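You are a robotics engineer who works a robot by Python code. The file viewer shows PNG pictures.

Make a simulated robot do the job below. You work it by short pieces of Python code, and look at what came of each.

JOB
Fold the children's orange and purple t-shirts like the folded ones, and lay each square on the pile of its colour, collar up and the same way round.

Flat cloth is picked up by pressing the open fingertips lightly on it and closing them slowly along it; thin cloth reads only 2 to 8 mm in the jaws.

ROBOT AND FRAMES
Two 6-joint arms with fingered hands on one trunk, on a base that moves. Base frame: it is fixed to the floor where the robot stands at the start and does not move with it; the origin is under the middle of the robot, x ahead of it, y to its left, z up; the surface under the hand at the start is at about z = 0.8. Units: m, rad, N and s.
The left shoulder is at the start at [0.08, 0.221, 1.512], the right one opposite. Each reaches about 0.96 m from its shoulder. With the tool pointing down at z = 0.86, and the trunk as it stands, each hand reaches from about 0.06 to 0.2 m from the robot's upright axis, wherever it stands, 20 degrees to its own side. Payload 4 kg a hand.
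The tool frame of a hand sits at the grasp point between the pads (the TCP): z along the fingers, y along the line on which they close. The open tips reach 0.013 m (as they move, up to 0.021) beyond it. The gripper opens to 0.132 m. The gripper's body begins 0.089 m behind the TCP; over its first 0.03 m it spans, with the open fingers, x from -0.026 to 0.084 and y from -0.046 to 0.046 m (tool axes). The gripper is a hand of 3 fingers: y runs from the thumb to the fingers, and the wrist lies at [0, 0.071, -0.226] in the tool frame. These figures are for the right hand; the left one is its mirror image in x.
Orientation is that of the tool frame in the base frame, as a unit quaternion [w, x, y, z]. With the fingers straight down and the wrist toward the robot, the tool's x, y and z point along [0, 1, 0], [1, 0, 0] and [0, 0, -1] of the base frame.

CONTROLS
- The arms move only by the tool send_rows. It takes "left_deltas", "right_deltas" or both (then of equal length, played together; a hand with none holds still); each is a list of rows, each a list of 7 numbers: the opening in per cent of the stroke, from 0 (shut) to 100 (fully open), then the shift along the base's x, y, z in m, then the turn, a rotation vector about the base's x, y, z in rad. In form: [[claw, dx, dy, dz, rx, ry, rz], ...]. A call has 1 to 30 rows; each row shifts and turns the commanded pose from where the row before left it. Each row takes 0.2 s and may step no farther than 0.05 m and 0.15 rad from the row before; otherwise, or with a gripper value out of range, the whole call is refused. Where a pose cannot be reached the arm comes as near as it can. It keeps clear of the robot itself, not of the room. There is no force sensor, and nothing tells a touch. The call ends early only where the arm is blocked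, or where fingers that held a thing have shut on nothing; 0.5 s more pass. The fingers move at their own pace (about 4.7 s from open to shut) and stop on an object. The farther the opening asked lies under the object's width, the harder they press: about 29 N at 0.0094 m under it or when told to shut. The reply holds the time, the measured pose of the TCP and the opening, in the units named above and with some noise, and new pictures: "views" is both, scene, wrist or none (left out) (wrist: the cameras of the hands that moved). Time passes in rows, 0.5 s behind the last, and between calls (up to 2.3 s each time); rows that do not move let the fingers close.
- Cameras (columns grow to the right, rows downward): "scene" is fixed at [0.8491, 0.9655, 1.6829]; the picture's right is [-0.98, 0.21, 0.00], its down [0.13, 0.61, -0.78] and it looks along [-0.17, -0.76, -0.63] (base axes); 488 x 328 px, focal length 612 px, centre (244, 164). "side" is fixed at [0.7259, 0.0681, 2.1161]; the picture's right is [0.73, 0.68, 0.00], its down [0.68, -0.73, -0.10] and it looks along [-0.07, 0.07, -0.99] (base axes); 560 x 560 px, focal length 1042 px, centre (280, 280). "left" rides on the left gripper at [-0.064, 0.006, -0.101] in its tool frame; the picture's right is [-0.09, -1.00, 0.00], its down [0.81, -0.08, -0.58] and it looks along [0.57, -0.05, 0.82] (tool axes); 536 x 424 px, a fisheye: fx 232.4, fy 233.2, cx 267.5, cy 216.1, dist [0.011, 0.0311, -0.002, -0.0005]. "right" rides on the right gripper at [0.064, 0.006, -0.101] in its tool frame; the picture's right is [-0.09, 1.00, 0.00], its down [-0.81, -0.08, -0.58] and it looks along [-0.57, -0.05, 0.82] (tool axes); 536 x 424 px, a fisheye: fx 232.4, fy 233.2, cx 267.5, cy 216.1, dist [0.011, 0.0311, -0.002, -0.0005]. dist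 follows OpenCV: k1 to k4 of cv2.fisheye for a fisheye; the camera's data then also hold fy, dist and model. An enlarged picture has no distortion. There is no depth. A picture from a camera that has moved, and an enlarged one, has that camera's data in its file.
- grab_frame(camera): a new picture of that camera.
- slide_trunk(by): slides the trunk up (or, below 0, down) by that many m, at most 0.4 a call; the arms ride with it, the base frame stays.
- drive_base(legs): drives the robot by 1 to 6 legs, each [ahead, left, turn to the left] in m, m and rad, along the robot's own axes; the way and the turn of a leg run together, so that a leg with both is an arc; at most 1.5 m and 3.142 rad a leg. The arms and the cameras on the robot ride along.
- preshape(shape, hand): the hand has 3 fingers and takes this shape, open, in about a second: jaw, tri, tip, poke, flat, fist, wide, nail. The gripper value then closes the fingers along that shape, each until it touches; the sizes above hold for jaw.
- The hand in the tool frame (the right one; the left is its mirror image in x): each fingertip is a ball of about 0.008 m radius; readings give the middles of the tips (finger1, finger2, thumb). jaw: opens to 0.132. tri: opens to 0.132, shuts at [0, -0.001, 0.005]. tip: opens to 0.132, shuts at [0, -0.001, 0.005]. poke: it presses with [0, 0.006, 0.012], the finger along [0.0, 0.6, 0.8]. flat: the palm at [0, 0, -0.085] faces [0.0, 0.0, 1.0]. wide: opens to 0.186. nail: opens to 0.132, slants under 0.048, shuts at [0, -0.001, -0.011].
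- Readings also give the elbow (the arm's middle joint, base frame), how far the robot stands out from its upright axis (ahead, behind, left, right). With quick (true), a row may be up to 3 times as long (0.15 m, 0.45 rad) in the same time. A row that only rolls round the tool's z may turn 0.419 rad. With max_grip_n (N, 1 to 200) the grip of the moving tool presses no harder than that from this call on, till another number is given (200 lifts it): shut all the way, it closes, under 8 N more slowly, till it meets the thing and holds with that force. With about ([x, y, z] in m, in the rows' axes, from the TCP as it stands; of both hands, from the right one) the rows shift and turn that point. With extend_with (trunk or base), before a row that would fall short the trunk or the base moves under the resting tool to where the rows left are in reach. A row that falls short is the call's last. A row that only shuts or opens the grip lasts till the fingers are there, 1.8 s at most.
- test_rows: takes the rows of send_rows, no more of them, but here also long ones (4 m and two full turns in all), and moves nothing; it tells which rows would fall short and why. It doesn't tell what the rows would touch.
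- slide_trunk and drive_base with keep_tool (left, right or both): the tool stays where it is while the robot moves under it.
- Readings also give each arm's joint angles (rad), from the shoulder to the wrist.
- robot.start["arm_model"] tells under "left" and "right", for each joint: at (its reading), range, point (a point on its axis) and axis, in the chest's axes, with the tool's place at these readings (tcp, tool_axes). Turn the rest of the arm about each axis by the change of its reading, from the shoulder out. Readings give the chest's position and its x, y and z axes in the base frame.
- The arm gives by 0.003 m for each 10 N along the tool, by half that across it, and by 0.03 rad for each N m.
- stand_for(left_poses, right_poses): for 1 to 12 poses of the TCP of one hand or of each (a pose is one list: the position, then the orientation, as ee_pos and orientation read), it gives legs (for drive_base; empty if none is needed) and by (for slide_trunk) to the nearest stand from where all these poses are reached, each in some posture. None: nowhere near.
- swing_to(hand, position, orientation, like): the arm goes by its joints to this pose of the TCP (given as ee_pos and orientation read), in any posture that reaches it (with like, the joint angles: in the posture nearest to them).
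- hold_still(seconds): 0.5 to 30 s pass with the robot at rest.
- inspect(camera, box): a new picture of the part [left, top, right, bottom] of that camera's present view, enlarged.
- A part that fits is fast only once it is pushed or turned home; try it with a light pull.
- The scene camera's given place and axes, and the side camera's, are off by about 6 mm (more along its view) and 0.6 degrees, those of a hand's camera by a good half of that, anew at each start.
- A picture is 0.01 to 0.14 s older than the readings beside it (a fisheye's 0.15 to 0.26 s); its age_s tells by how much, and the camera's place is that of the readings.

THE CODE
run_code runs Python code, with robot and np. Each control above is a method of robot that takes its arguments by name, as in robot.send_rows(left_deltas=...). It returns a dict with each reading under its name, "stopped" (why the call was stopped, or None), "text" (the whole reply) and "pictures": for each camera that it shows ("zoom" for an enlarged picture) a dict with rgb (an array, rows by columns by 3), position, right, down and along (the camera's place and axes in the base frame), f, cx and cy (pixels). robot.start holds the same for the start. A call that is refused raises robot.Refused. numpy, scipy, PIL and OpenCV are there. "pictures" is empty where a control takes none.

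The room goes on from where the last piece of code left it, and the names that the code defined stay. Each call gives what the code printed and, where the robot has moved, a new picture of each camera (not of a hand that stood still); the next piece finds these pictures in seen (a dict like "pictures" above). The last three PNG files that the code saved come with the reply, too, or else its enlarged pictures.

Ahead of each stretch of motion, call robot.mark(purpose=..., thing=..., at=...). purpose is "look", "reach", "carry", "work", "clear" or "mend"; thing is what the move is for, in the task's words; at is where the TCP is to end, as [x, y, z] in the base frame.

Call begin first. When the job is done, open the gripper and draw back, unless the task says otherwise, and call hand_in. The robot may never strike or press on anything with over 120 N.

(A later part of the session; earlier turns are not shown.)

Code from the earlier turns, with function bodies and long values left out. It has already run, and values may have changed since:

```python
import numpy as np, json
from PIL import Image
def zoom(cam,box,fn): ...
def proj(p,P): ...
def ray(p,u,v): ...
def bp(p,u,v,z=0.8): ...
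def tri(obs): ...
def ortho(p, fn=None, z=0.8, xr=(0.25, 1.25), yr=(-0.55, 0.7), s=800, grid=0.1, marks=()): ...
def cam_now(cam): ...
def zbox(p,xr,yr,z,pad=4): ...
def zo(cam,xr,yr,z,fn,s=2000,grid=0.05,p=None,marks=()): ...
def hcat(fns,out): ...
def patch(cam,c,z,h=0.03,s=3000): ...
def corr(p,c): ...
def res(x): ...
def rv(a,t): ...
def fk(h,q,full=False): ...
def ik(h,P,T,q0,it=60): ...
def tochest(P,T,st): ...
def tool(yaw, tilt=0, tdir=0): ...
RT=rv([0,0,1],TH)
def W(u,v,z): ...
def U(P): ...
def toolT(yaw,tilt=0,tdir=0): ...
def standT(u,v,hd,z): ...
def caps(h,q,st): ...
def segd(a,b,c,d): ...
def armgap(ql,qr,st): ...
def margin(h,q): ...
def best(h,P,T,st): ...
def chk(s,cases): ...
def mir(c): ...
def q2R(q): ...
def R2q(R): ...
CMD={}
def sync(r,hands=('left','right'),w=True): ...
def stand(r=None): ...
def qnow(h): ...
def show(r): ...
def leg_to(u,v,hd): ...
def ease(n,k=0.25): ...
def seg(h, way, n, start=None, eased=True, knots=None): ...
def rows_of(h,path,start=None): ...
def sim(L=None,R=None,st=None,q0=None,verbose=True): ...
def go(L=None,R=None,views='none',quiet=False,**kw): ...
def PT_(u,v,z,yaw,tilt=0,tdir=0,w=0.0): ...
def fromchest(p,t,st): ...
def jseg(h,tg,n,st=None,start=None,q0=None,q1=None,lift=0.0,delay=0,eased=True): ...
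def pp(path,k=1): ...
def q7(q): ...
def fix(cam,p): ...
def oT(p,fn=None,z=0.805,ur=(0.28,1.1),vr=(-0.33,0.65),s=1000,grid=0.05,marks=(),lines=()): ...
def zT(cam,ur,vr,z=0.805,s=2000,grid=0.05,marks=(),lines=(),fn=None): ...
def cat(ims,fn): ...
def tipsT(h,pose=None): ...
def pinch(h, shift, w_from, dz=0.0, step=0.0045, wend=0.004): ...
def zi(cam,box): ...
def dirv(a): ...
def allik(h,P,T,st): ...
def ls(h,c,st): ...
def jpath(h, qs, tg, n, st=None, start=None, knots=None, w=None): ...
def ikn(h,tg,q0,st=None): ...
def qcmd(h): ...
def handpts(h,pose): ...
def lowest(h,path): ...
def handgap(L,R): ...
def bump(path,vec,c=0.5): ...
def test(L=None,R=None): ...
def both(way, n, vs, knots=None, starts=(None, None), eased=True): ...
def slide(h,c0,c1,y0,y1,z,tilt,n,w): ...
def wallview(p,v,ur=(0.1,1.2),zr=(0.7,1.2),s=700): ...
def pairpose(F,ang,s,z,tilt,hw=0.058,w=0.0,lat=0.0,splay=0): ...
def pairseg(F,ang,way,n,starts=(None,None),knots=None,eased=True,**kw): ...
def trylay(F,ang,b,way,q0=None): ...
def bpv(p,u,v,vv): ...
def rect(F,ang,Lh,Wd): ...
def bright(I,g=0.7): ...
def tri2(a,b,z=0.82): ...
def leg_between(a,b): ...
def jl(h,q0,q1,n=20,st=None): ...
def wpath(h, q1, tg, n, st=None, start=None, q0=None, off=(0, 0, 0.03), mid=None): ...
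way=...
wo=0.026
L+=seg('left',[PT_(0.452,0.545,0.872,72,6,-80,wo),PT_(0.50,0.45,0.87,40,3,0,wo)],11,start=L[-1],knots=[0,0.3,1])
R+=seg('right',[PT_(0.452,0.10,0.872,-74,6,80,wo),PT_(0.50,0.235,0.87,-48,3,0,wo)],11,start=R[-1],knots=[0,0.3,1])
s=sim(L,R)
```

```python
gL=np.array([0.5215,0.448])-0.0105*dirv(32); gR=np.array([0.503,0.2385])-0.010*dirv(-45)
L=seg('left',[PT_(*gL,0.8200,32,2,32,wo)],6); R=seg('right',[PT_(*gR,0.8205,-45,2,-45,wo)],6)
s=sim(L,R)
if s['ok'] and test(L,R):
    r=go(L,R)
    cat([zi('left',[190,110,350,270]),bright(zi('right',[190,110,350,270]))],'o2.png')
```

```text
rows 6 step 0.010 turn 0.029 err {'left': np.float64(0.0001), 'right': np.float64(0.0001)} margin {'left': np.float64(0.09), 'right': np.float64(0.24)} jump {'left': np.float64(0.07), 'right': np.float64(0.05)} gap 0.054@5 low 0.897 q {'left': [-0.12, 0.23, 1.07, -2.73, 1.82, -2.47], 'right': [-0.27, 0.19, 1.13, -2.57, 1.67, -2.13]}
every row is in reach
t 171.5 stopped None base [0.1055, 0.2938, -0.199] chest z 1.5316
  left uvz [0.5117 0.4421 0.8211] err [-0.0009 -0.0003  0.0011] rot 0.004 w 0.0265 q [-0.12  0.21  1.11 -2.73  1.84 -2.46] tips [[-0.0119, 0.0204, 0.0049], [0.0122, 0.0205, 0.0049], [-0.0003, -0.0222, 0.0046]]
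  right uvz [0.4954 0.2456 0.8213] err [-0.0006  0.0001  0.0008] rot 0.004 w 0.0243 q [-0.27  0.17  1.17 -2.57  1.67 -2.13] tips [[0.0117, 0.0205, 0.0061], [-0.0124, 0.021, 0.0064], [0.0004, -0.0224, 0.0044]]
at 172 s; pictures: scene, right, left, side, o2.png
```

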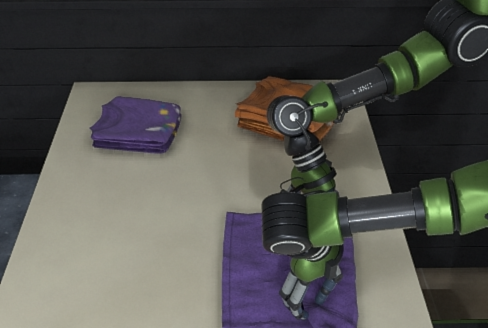

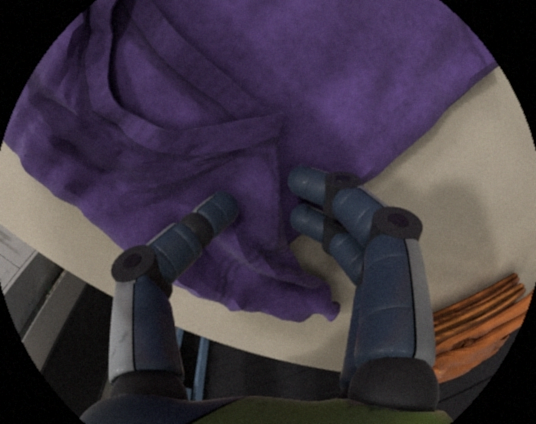

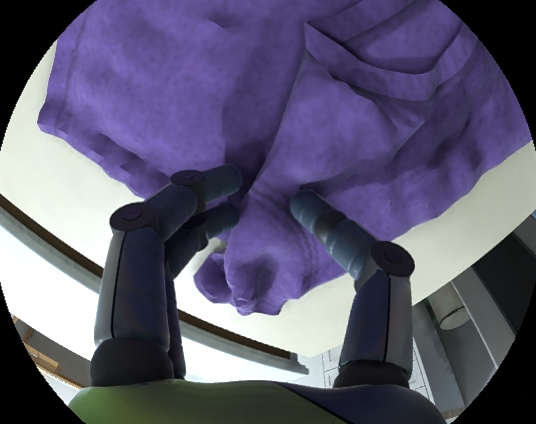

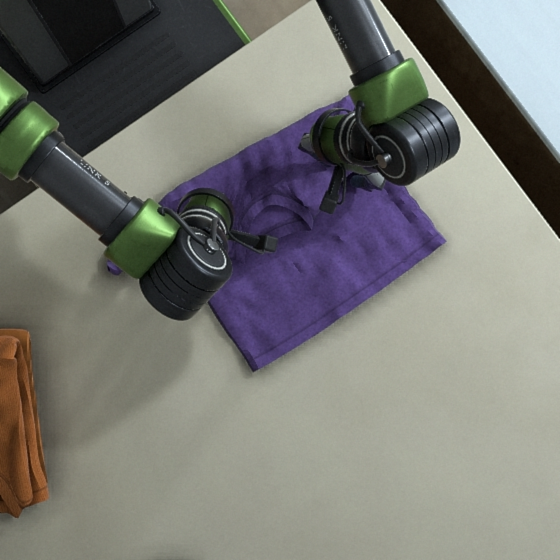

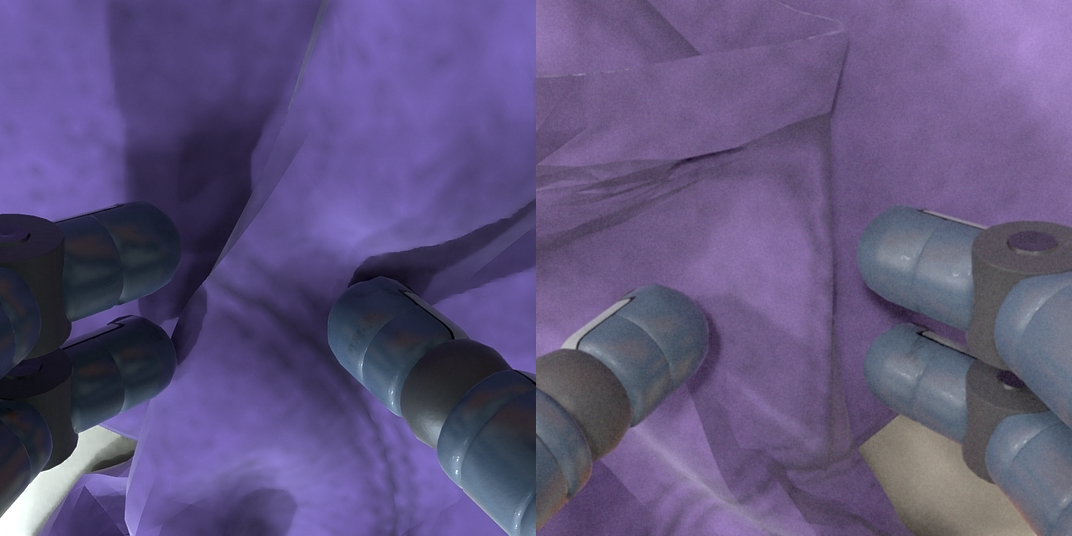

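```python
robot.mark(purpose='work',thing='purple t-shirt: turn the collar end back',at=W(0.47,0.25,0.87).tolist())
L=pinch('left',-0.7*dirv(32),wo,dz=-0.0008); R=pinch('right',-0.7*dirv(-45),wo,dz=-0.0018)
L+=seg('left',[PT_(0.485,0.441,0.865,38,5,0)],5,start=L[-1]); R+=seg('right',[PT_(0.47,0.254,0.865,-45,5,0)],5,start=R[-1])
s=sim(L,R)
if s['ok'] and test(L,R):
    r=go(L,R)
    cat([zi('left',[150,40,400,300]),bright(zi('right',[150,40,400,300]))],'o2.png')
    bright(zi('scene',[210,190,400,328]).resize((976,656),Image.BICUBIC),0.8).save('o1.png')
```

```text
rows 11 step 0.012 turn 0.030 err {'left': np.float64(0.0002), 'right': np.float64(0.0002)} margin {'left': np.float64(0.11), 'right': np.float64(0.27)} jump {'left': np.float64(0.09), 'right': np.float64(0.08)} gap 0.045@4 low 0.896 q {'left': [-0.11, 0.05, 1.43, -2.65, 1.9, -2.32], 'right': [-0.3, 0.04, 1.45, -2.55, 1.74, -2.05]}
every row is in reach
t 174.3 stopped None base [0.1055, 0.2938, -0.199] chest z 1.5316
  left uvz [0.4845 0.4408 0.866 ] err [-0.0005 -0.0002  0.001 ] rot 0.008 w 0.0103 q [-0.11  0.04  1.46 -2.65  1.91 -2.32] tips [[-0.0121, 0.0068, 0.0018], [0.0123, 0.0084, 0.0029], [-0.0002, -0.0039, -0.0017]]
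  right uvz [0.4688 0.2541 0.8653] err [-0.0012  0.0001  0.0003] rot 0.005 w 0.0081 q [-0.31  0.02  1.47 -2.55  1.74 -2.04] tips [[0.012, 0.0061, 0.0027], [-0.0119, 0.0058, 0.0036], [0.0001, -0.0037, -0.0006]]
at 174 s; pictures: scene, right, left, side, o2.png, o1.png
```

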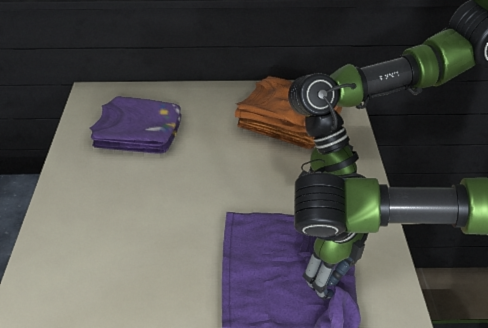

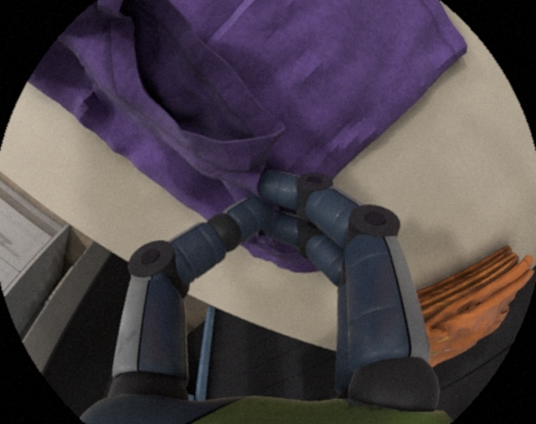

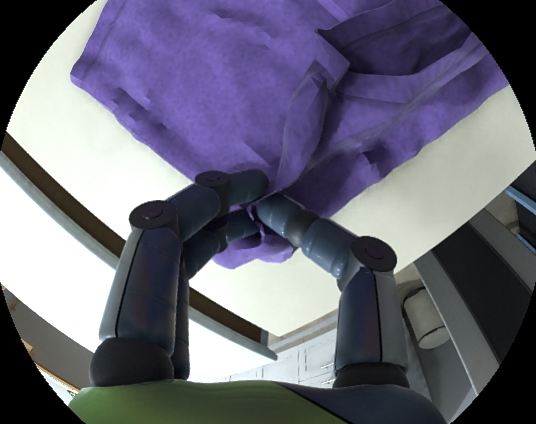

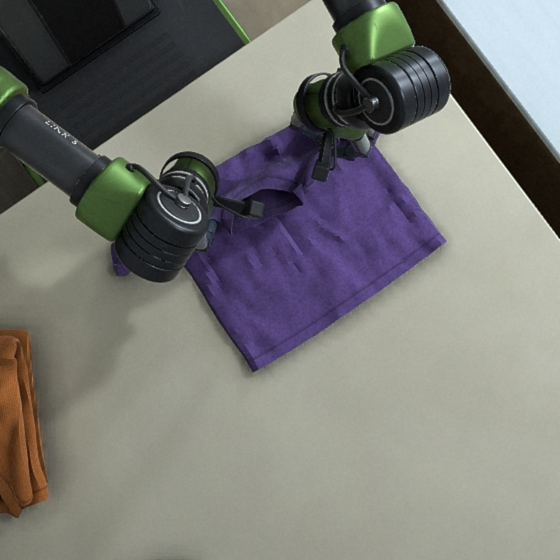

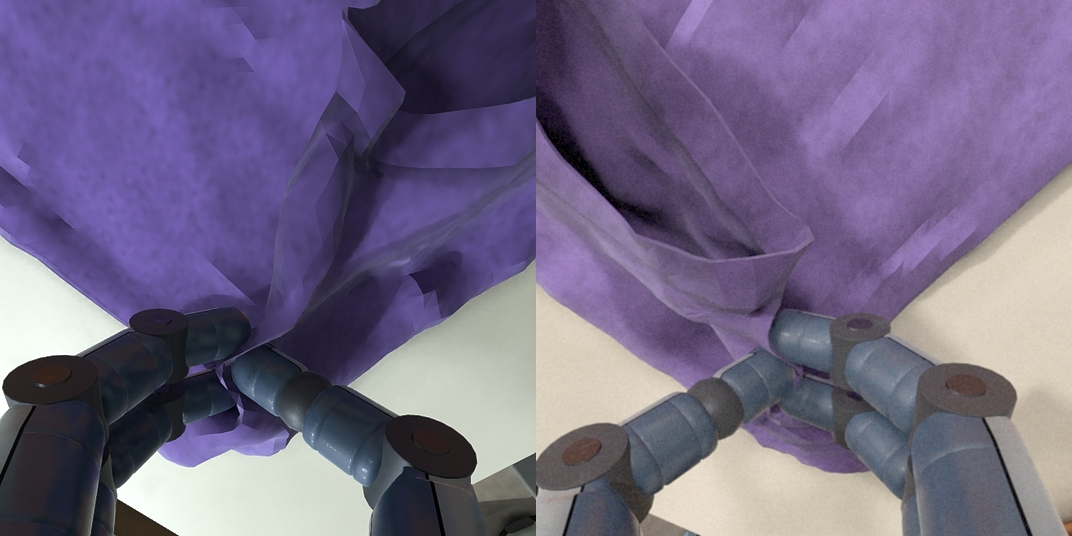

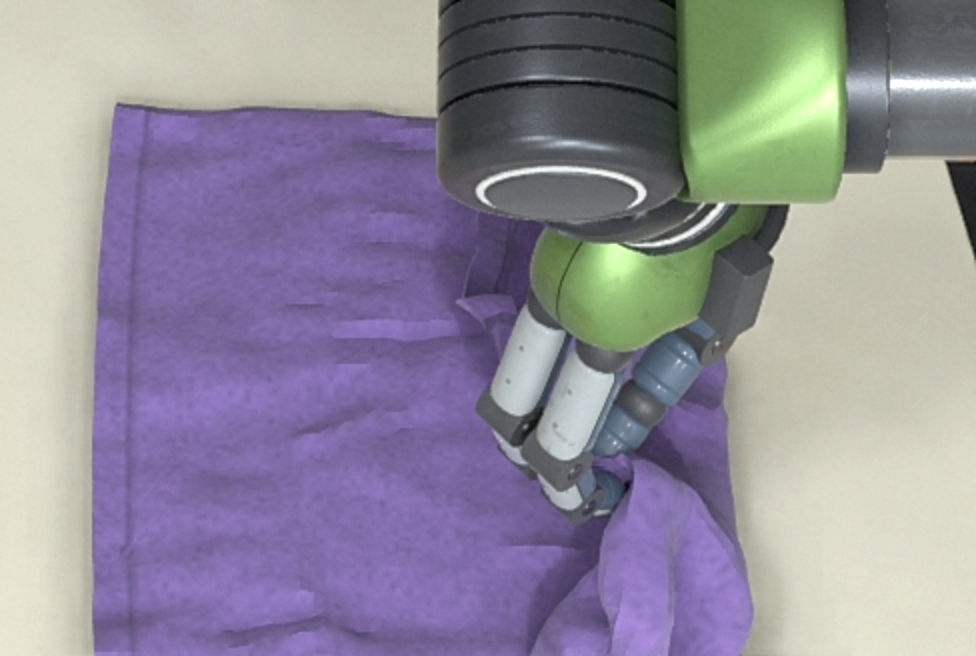

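```python
L=seg('left',[PT_(0.435,0.449,0.884,40,12,0),PT_(0.385,0.456,0.865,36,22,0),PT_(0.357,0.460,0.833,33,28,0)],11)
R=seg('right',[PT_(0.41,0.260,0.892,-40,12,0),PT_(0.355,0.266,0.87,-33,22,0),PT_(0.324,0.269,0.833,-28,28,0)],11)
s=sim(L,R)
if s['ok'] and test(L,R):
    robot.mark(purpose='work',thing='purple t-shirt: turn the collar end back',at=R[-1][0].tolist())
    r=go(L,R)
    cat([zT('left',(0.26,0.50),(0.26,0.60),0.812,2400),bright(zT('right',(0.26,0.50),(0.10,0.44),0.812,2400))],'o1.png')
    bright(zT('side',(0.26,0.7),(0.05,0.62),0.81,s=1700),0.85).save('o2.png')
```

```text
rows 11 step 0.020 turn 0.064 err {'left': np.float64(0.0002), 'right': np.float64(0.0)} margin {'left': np.float64(0.1), 'right': np.float64(0.06)} jump {'left': np.float64(0.09), 'right': np.float64(0.09)} gap 0.048@10 low 0.895 q {'left': [-0.17, -0.49, 1.8, -2.76, 1.39, -2.57], 'right': [-0.8, -0.42, 1.76, -2.8, 1.25, -2.03]}
every row is in reach
t 177.0 stopped None base [0.1055, 0.2938, -0.199] chest z 1.5316
  left uvz [0.3561 0.4598 0.8339] err [-0.0009 -0.0002  0.0009] rot 0.004 w 0.01 q [-0.17 -0.5   1.82 -2.76  1.39 -2.58] tips [[-0.0121, 0.0068, 0.0018], [0.0123, 0.0084, 0.0029], [-0.0002, -0.0039, -0.0017]]
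  right uvz [0.3225 0.2686 0.8339] err [-0.0015 -0.0004  0.0009] rot 0.004 w 0.007 q [-0.81 -0.43  1.78 -2.81  1.24 -2.02] tips [[0.012, 0.0061, 0.0027], [-0.0119, 0.0058, 0.0036], [0.0004, -0.0027, -0.0016]]
at 177 s; pictures: scene, right, left, side, o1.png, o2.png
```

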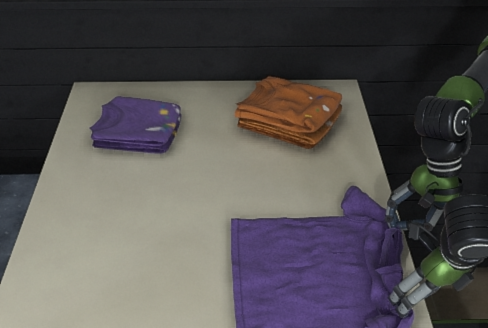

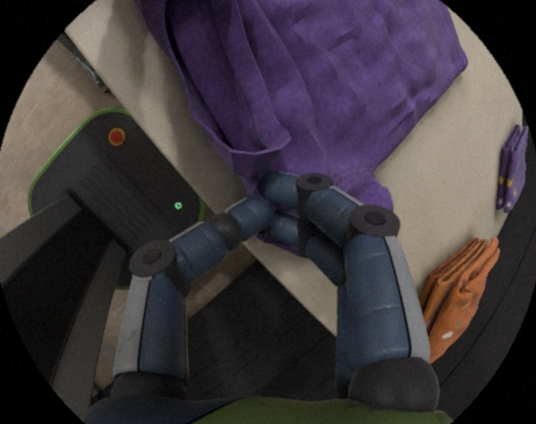

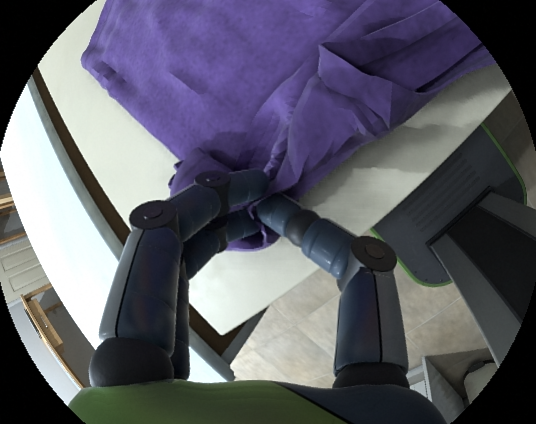

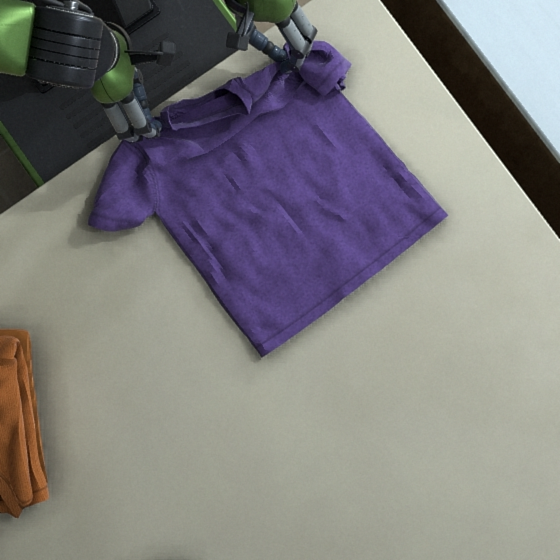

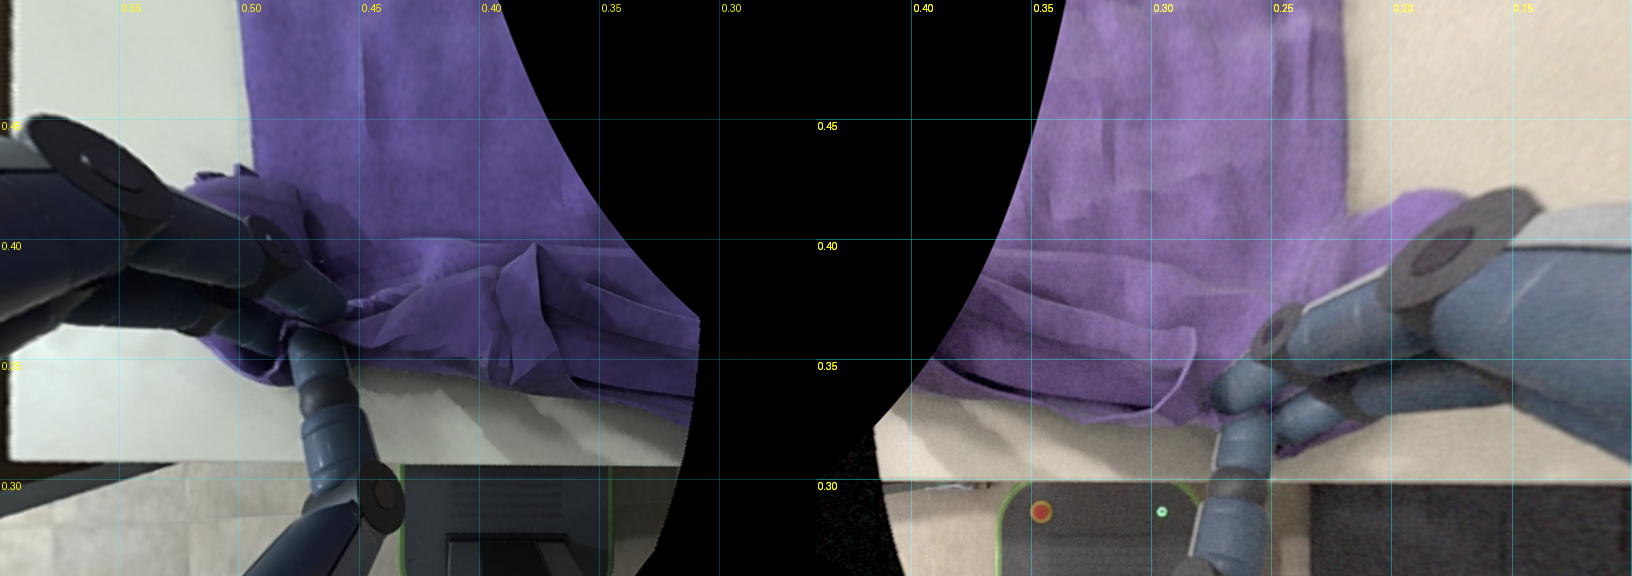

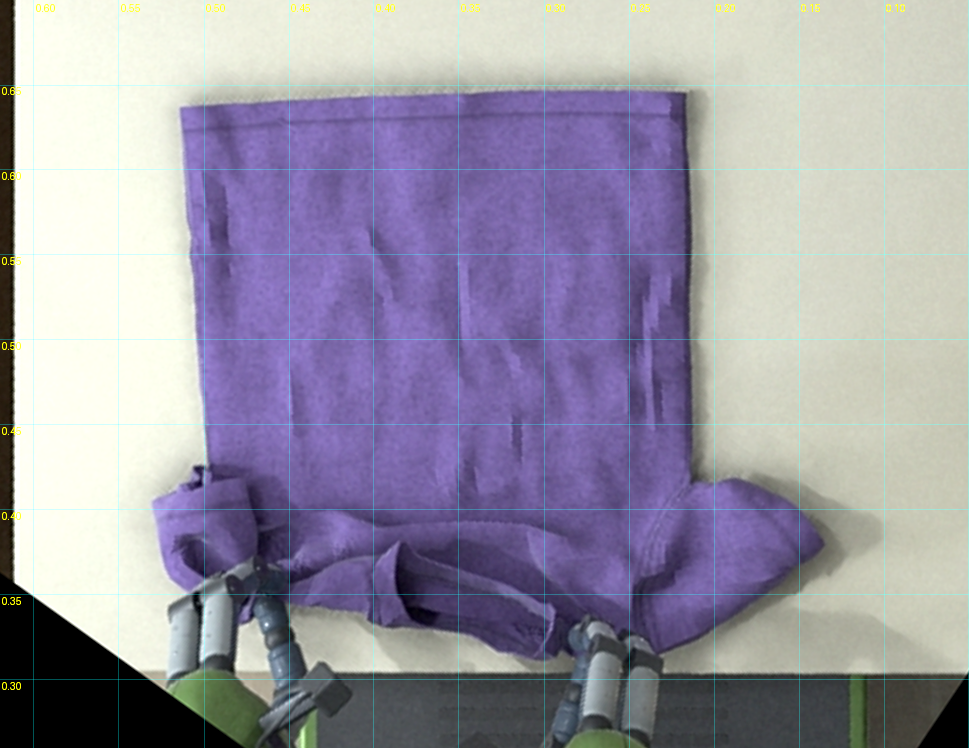

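```python
def sh(u,z,yaw,tilt,vm=0.335,hw=0.101,dz=0.007,du=0.0):
    return PT_(u+du,vm+hw,z-dz,yaw,tilt,0),PT_(u-du,vm-hw,z+dz,-yaw,tilt,0)
way=[sh(0.385,0.90,40,30,0.362,0.097,0,0.014),sh(0.52,1.04,46,40,0.352,0.10,0.004,0.005),sh(0.68,1.19,50,50,0.342),sh(0.80,1.23,50,52,0.335)]
L=seg('left',[w[0] for w in way],20); R=seg('right',[w[1] for w in way],20)
s=sim(L,R); print(handgap(L,R)); test(L,R)
```

```text
rows 20 step 0.041 turn 0.075 err {'left': np.float64(0.0001), 'right': np.float64(0.0002)} margin {'left': np.float64(0.11), 'right': np.float64(0.06)} jump {'left': np.float64(0.09), 'right': np.float64(0.09)} gap 0.050@0 low 0.904 q {'left': [-0.07, 0.53, 1.65, -2.65, 1.72, -2.24], 'right': [-0.18, 0.57, 1.64, -2.7, 1.7, -2.16]}
(np.float64(0.047), 0)
every row is in reach
at 177 s; pictures: scene, side
```

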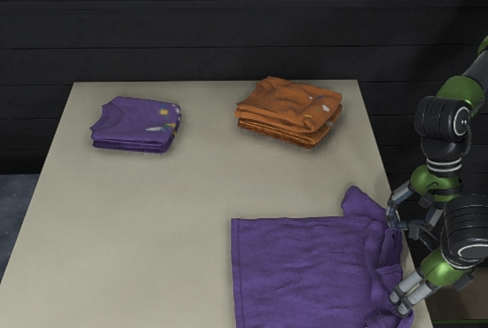

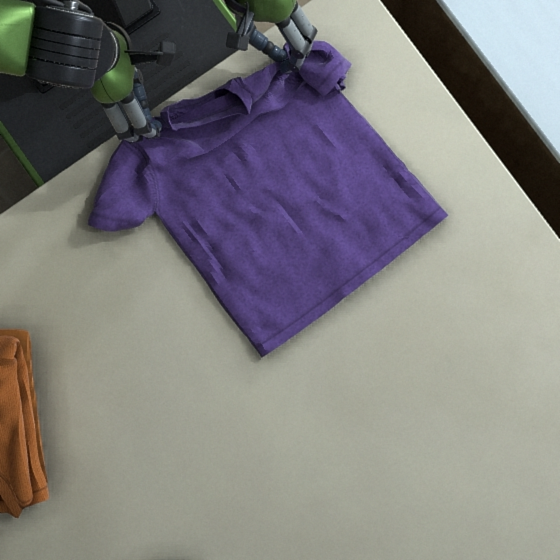

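```python
robot.mark(purpose='work',thing='purple t-shirt: hang it by the shoulders to smooth it',at=R[-1][0].tolist())
r=go(L,R)
cat([zi('left',[130,20,480,330]).resize((800,800),Image.BICUBIC),bright(zi('right',[60,20,410,330]).resize((800,800),Image.BICUBIC))],'o2.png')
bright(zi('scene',[40,10,260,328]).resize((1464,984),Image.BICUBIC),0.8).crop((350,0,1100,984)).save('o1.png')
```

```text
t 182.0 stopped None base [0.1055, 0.2938, -0.199] chest z 1.5316
  left uvz [0.7996 0.436  1.2237] err [-0.0004  0.      0.0007] rot 0.002 w 0.01 q [-0.07  0.52  1.69 -2.65  1.74 -2.24] tips [[-0.0121, 0.0068, 0.0018], [0.0123, 0.0084, 0.0029], [-0.0002, -0.0039, -0.0017]]
  right uvz [0.799  0.2341 1.2377] err [-0.001   0.0001  0.0007] rot 0.004 w 0.007 q [-0.18  0.56  1.68 -2.7   1.72 -2.15] tips [[0.012, 0.0061, 0.0027], [-0.0119, 0.0058, 0.0036], [0.0004, -0.0027, -0.0016]]
at 183 s; pictures: scene, right, left, side, o2.png, o1.png
```

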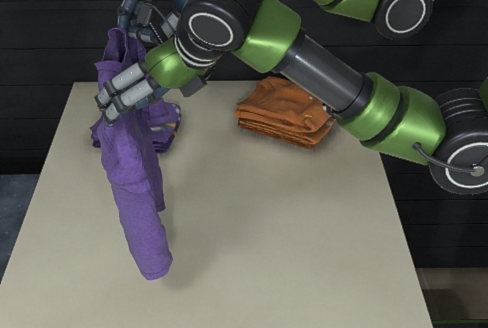

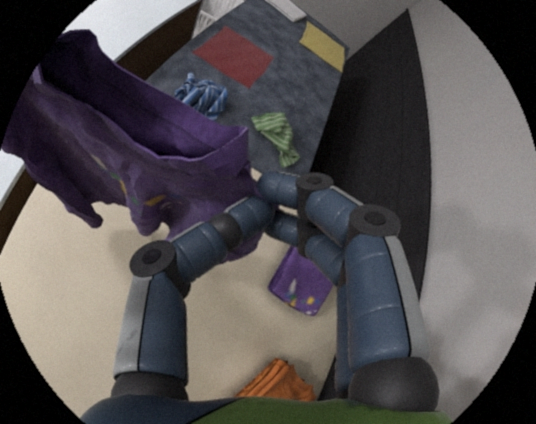

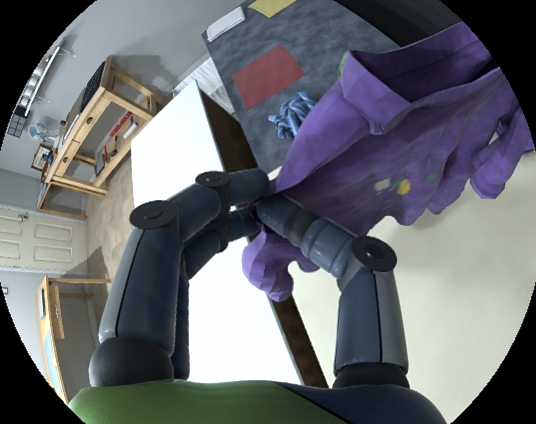

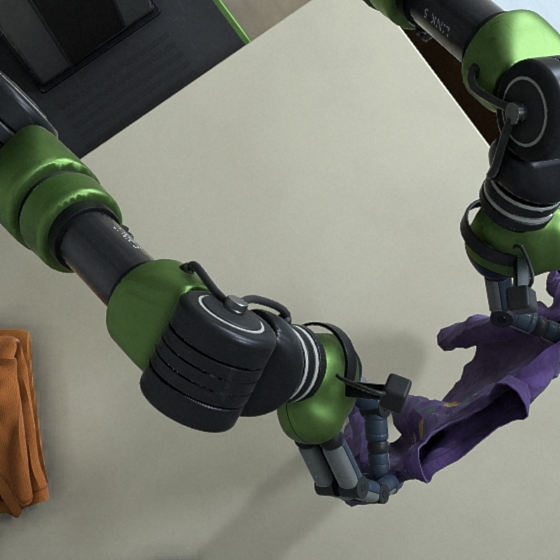

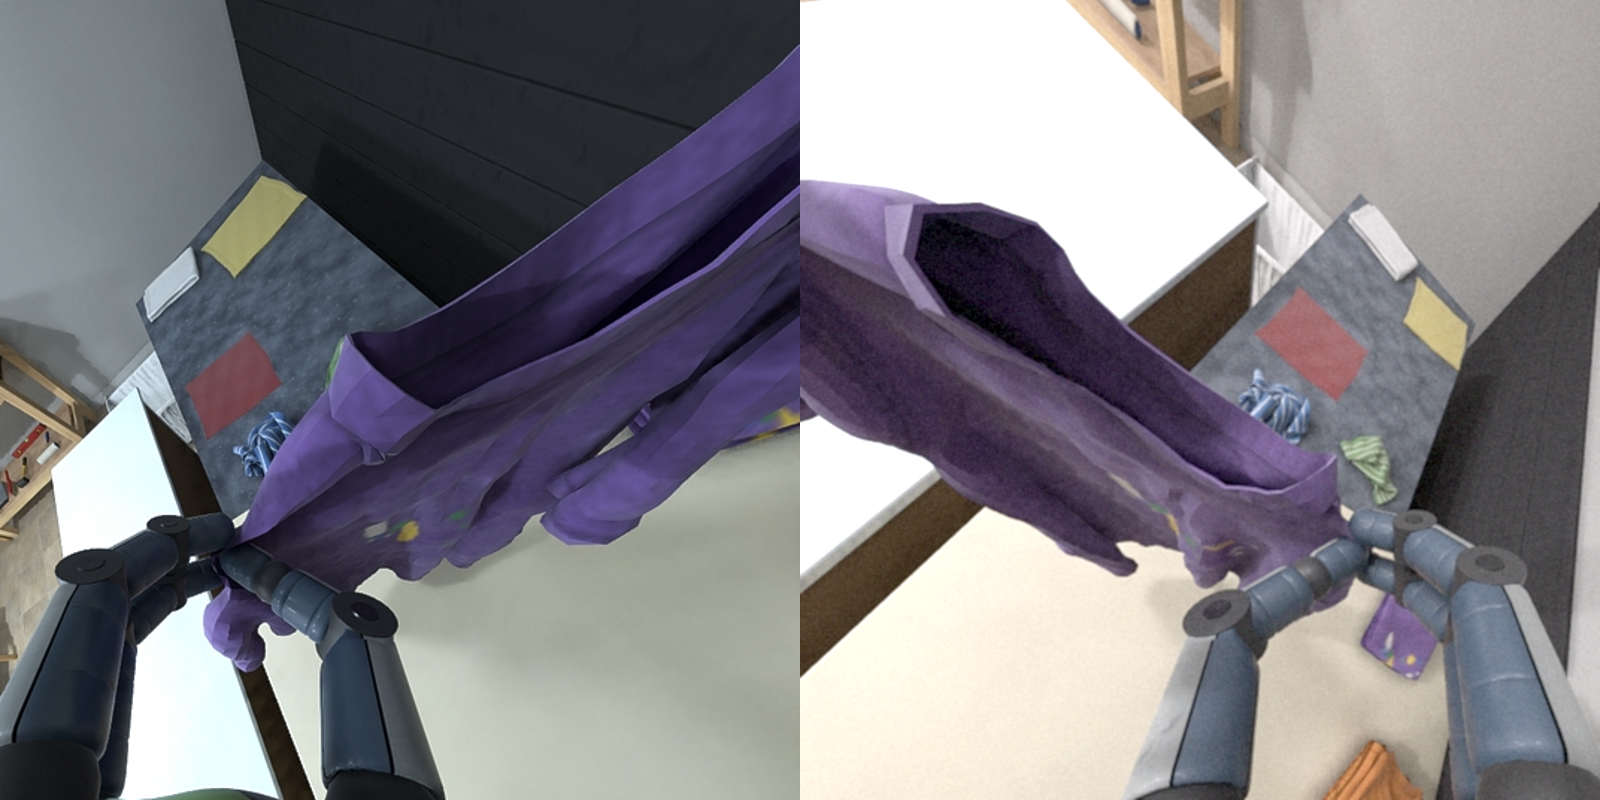

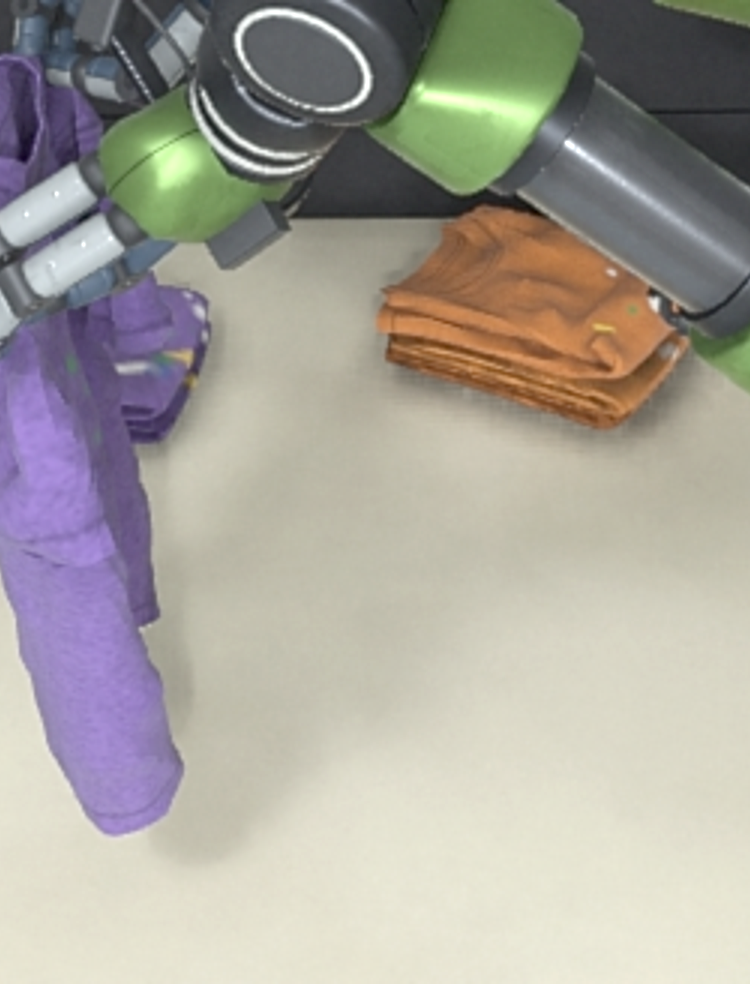

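```python
def sh2(u,z,tilt,roll,vm=0.335,hw=0.102,dz=0.007,yaw=0,w=0.0):
    out=[]
    for sg in(1,-1): out.append((W(u,vm+sg*hw,z-sg*dz),RT@rv([1,0,0],np.radians(-sg*roll))@tool(sg*yaw,tilt,0),w))
    return out
for roll in(25,35):
  for c in[(0.84,1.21,60),(0.84,1.21,50),(0.62,1.02,50),(0.42,0.835,45),(0.42,0.835,30)]:
    a=sh2(*c,roll); print(roll,c,[[np.round(q,2).tolist() for q in allik(h,a[i][0],a[i][1],stand()) if q[3]<0 and q[4]>0] for i,h in enumerate(('left','right'))])
```

```text
25 (0.84, 1.21, 60) [[[-0.03, 0.56, 1.49, -2.74, 1.65, -2.92]], [[-0.13, 0.59, 1.48, -2.78, 1.64, -2.83]]]
25 (0.84, 1.21, 50) [[[-0.01, 0.67, 1.36, -2.7, 1.82, -2.93]], [[-0.11, 0.7, 1.36, -2.72, 1.8, -2.85]]]
25 (0.62, 1.02, 50) [[], [[-0.17, -0.02, 1.85, -2.75, 1.57, -2.89]]]
25 (0.42, 0.835, 45) [[[-0.02, -0.43, 1.64, -2.66, 1.15, 2.99]], [[-0.3, -0.43, 1.68, -2.7, 1.07, -3.0]]]
25 (0.42, 0.835, 30) [[], []]
35 (0.84, 1.21, 60) [[[0.02, 0.55, 1.46, -2.57, 1.6, -2.9]], [[-0.08, 0.57, 1.47, -2.61, 1.58, -2.81]]]
35 (0.84, 1.21, 50) [[[0.04, 0.66, 1.34, -2.52, 1.77, -2.93]], [[-0.06, 0.67, 1.35, -2.54, 1.75, -2.84]]]
35 (0.62, 1.02, 50) [[], [[-0.09, -0.04, 1.81, -2.56, 1.52, -2.95]]]
35 (0.42, 0.835, 45) [[[0.16, -0.4, 1.56, -2.48, 1.24, 2.77]], []]
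35 (0.42, 0.835, 30) [[[0.17, -0.28, 1.53, -2.59, 1.57, 2.83]], []]
at 183 s; pictures: none, as the robot has not moved
```

```python
a=sh2(0.86,1.205,56,25,yaw=8,hw=0.104)
L=seg('left',[a[0]],8); R=seg('right',[a[1]],8)
s=sim(L,R)
if s['ok'] and test(L,R):
    robot.mark(purpose='carry',thing='purple t-shirt: lay it out back up',at=R[-1][0].tolist())
    r=go(L,R)
    cat([zi('left',[130,20,480,330]).resize((800,800),Image.BICUBIC),bright(zi('right',[60,20,410,330]).resize((800,800),Image.BICUBIC))],'o2.png')
    bright(Image.fromarray(cam_now('scene')['rgb'][:,0:230]).resize((690,984),Image.BICUBIC),0.8).save('o1.png')
```

```text
rows 8 step 0.010 turn 0.071 err {'left': np.float64(0.0001), 'right': np.float64(0.0001)} margin {'left': np.float64(0.15), 'right': np.float64(0.17)} jump {'left': np.float64(0.09), 'right': np.float64(0.09)} gap 0.085@0 low 1.176 q {'left': [-0.0, 0.65, 1.34, -2.63, 1.65, -2.85], 'right': [-0.1, 0.67, 1.34, -2.67, 1.63, -2.76]}
every row is in reach
t 187.3 stopped None base [0.1055, 0.2938, -0.199] chest z 1.5316
  left uvz [0.8599 0.4385 1.1978] err [-0.0001 -0.0005 -0.0002] rot 0.004 w 0.0097 q [-0.    0.63  1.38 -2.63  1.67 -2.83] tips [[-0.0113, 0.0061, 0.0011], [0.0123, 0.0084, 0.0029], [-0.0002, -0.0039, -0.0017]]
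  right uvz [0.8596 0.2309 1.213 ] err [-0.0004 -0.0001  0.001 ] rot 0.002 w 0.007 q [-0.1   0.65  1.39 -2.67  1.66 -2.75] tips [[0.012, 0.0047, 0.0023], [-0.0119, 0.0058, 0.0036], [0.0004, -0.0027, -0.0016]]
at 188 s; pictures: scene, right, left, side, o2.png, o1.png
```

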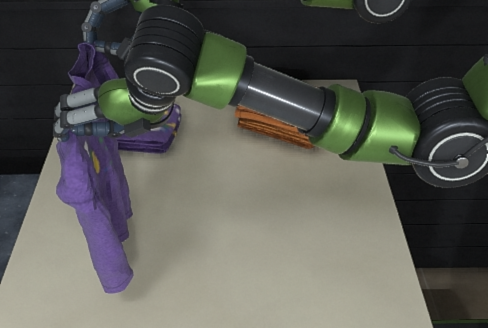

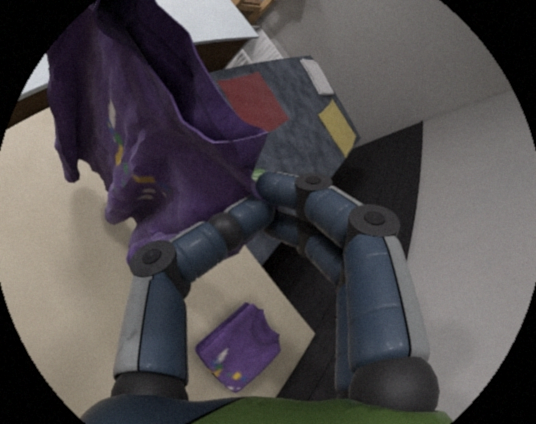

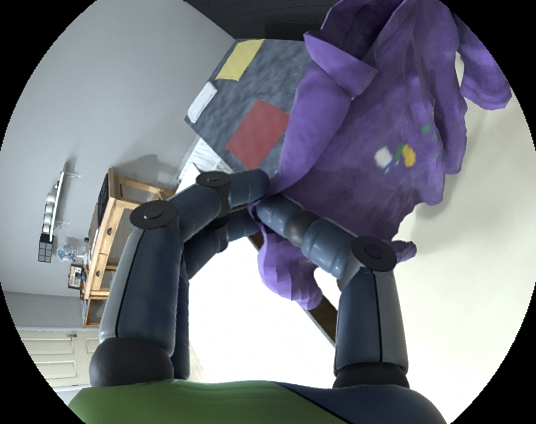

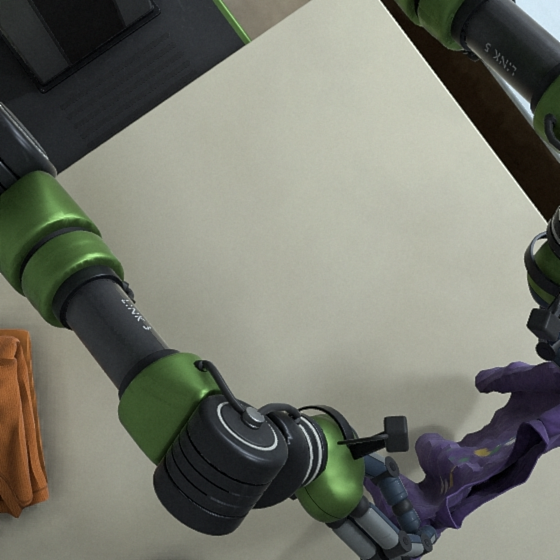

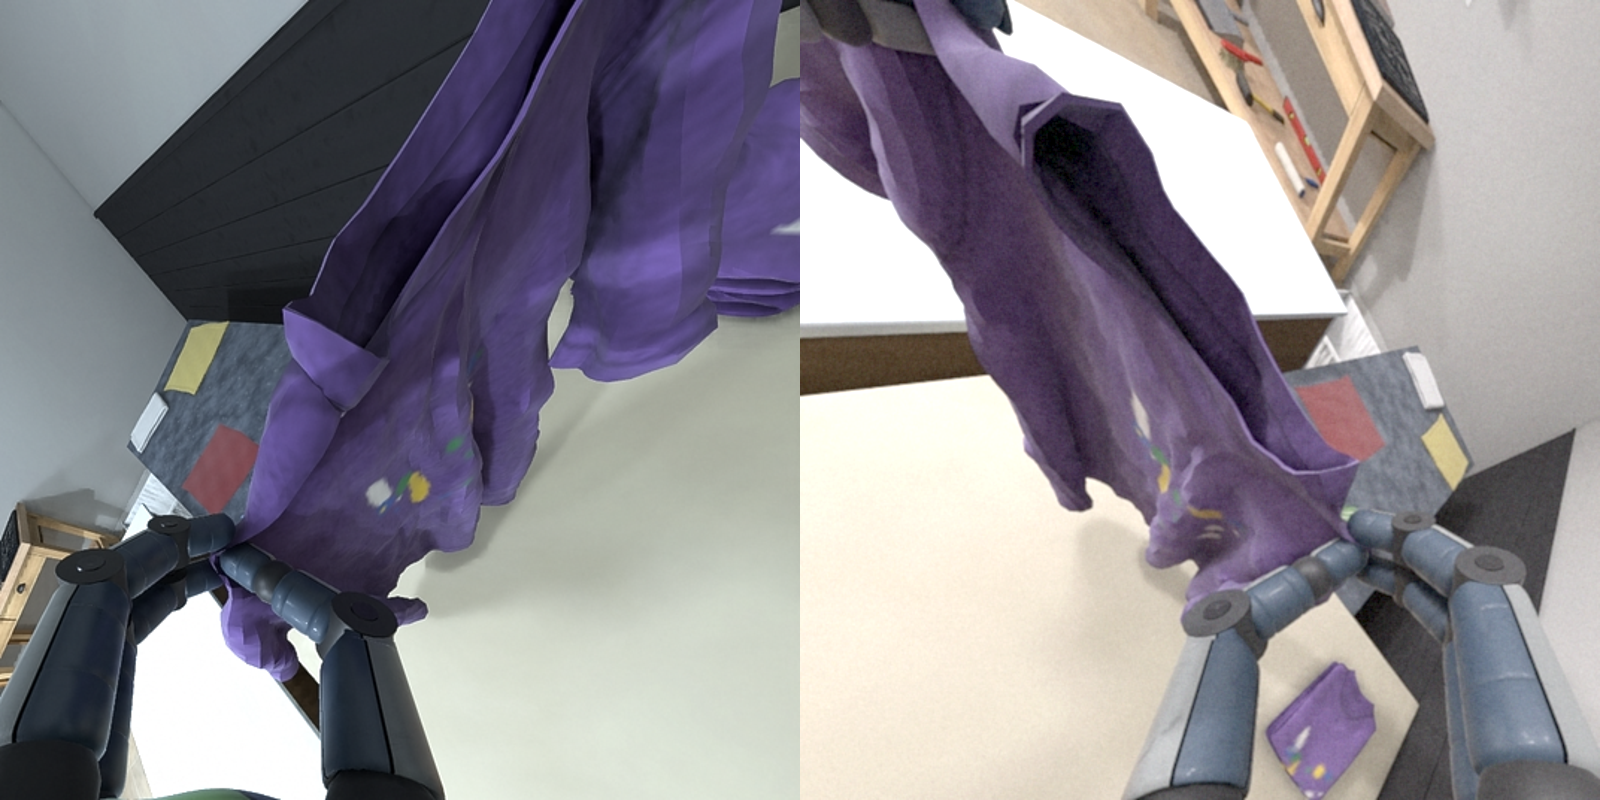

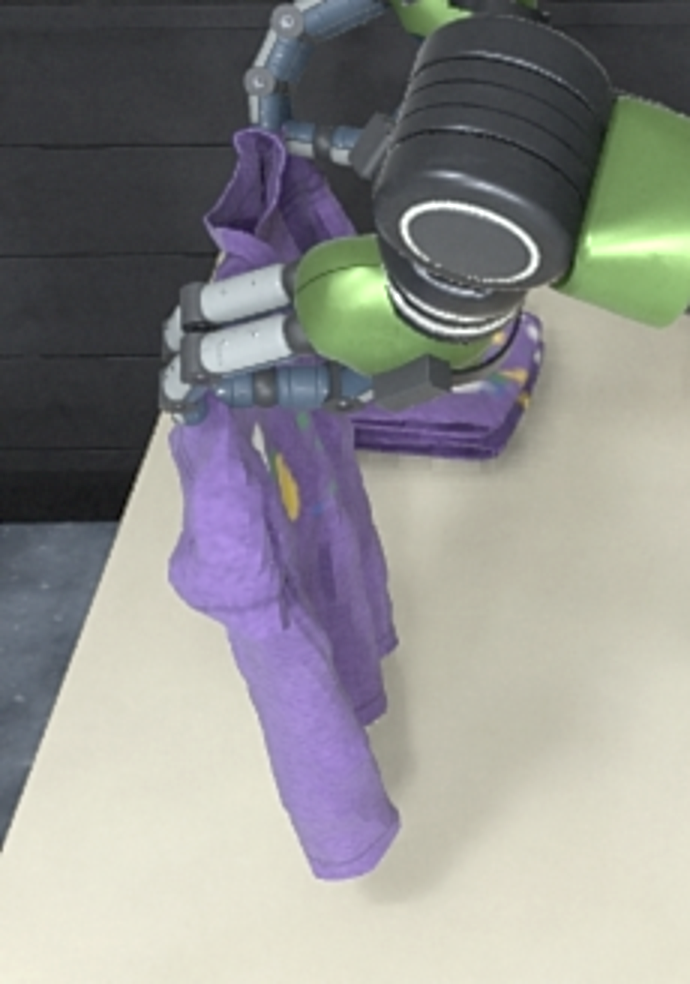

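```python
a=sh2(0.85,1.205,56,25,yaw=6,hw=0.093,dz=0.007)
L=seg('left',[a[0]],3); R=seg('right',[a[1]],3)
s=sim(L,R)
if s['ok'] and test(L,R):
    r=go(L,R)
    bright(zi('side',[360,330,560,560]).resize((800,800),Image.BICUBIC),0.8).save('o2.png')
    bright(Image.fromarray(cam_now('scene')['rgb'][:,0:230]).resize((690,984),Image.BICUBIC),0.8).save('o1.png')
```

```text
rows 3 step 0.006 turn 0.014 err {'left': np.float64(0.0001), 'right': np.float64(0.0001)} margin {'left': np.float64(0.15), 'right': np.float64(0.17)} jump {'left': np.float64(0.03), 'right': np.float64(0.04)} gap 0.084@2 low 1.196 q {'left': [-0.03, 0.62, 1.38, -2.66, 1.67, -2.85], 'right': [-0.12, 0.65, 1.38, -2.7, 1.65, -2.76]}
every row is in reach
t 189.8 stopped None base [0.1055, 0.2938, -0.199] chest z 1.5316
  left uvz [0.8493 0.4277 1.1988] err [-0.0007 -0.0003  0.0008] rot 0.005 w 0.0097 q [-0.03  0.61  1.43 -2.66  1.69 -2.84] tips [[-0.0113, 0.0061, 0.0011], [0.0123, 0.0084, 0.0029], [-0.0002, -0.0039, -0.0017]]
  right uvz [0.8492 0.2424 1.2128] err [-0.0008  0.0004  0.0008] rot 0.003 w 0.007 q [-0.12  0.63  1.44 -2.7   1.67 -2.75] tips [[0.012, 0.0047, 0.0023], [-0.0119, 0.0058, 0.0036], [0.0004, -0.0027, -0.0016]]
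at 190 s; pictures: scene, right, left, side, o2.png, o1.png
```

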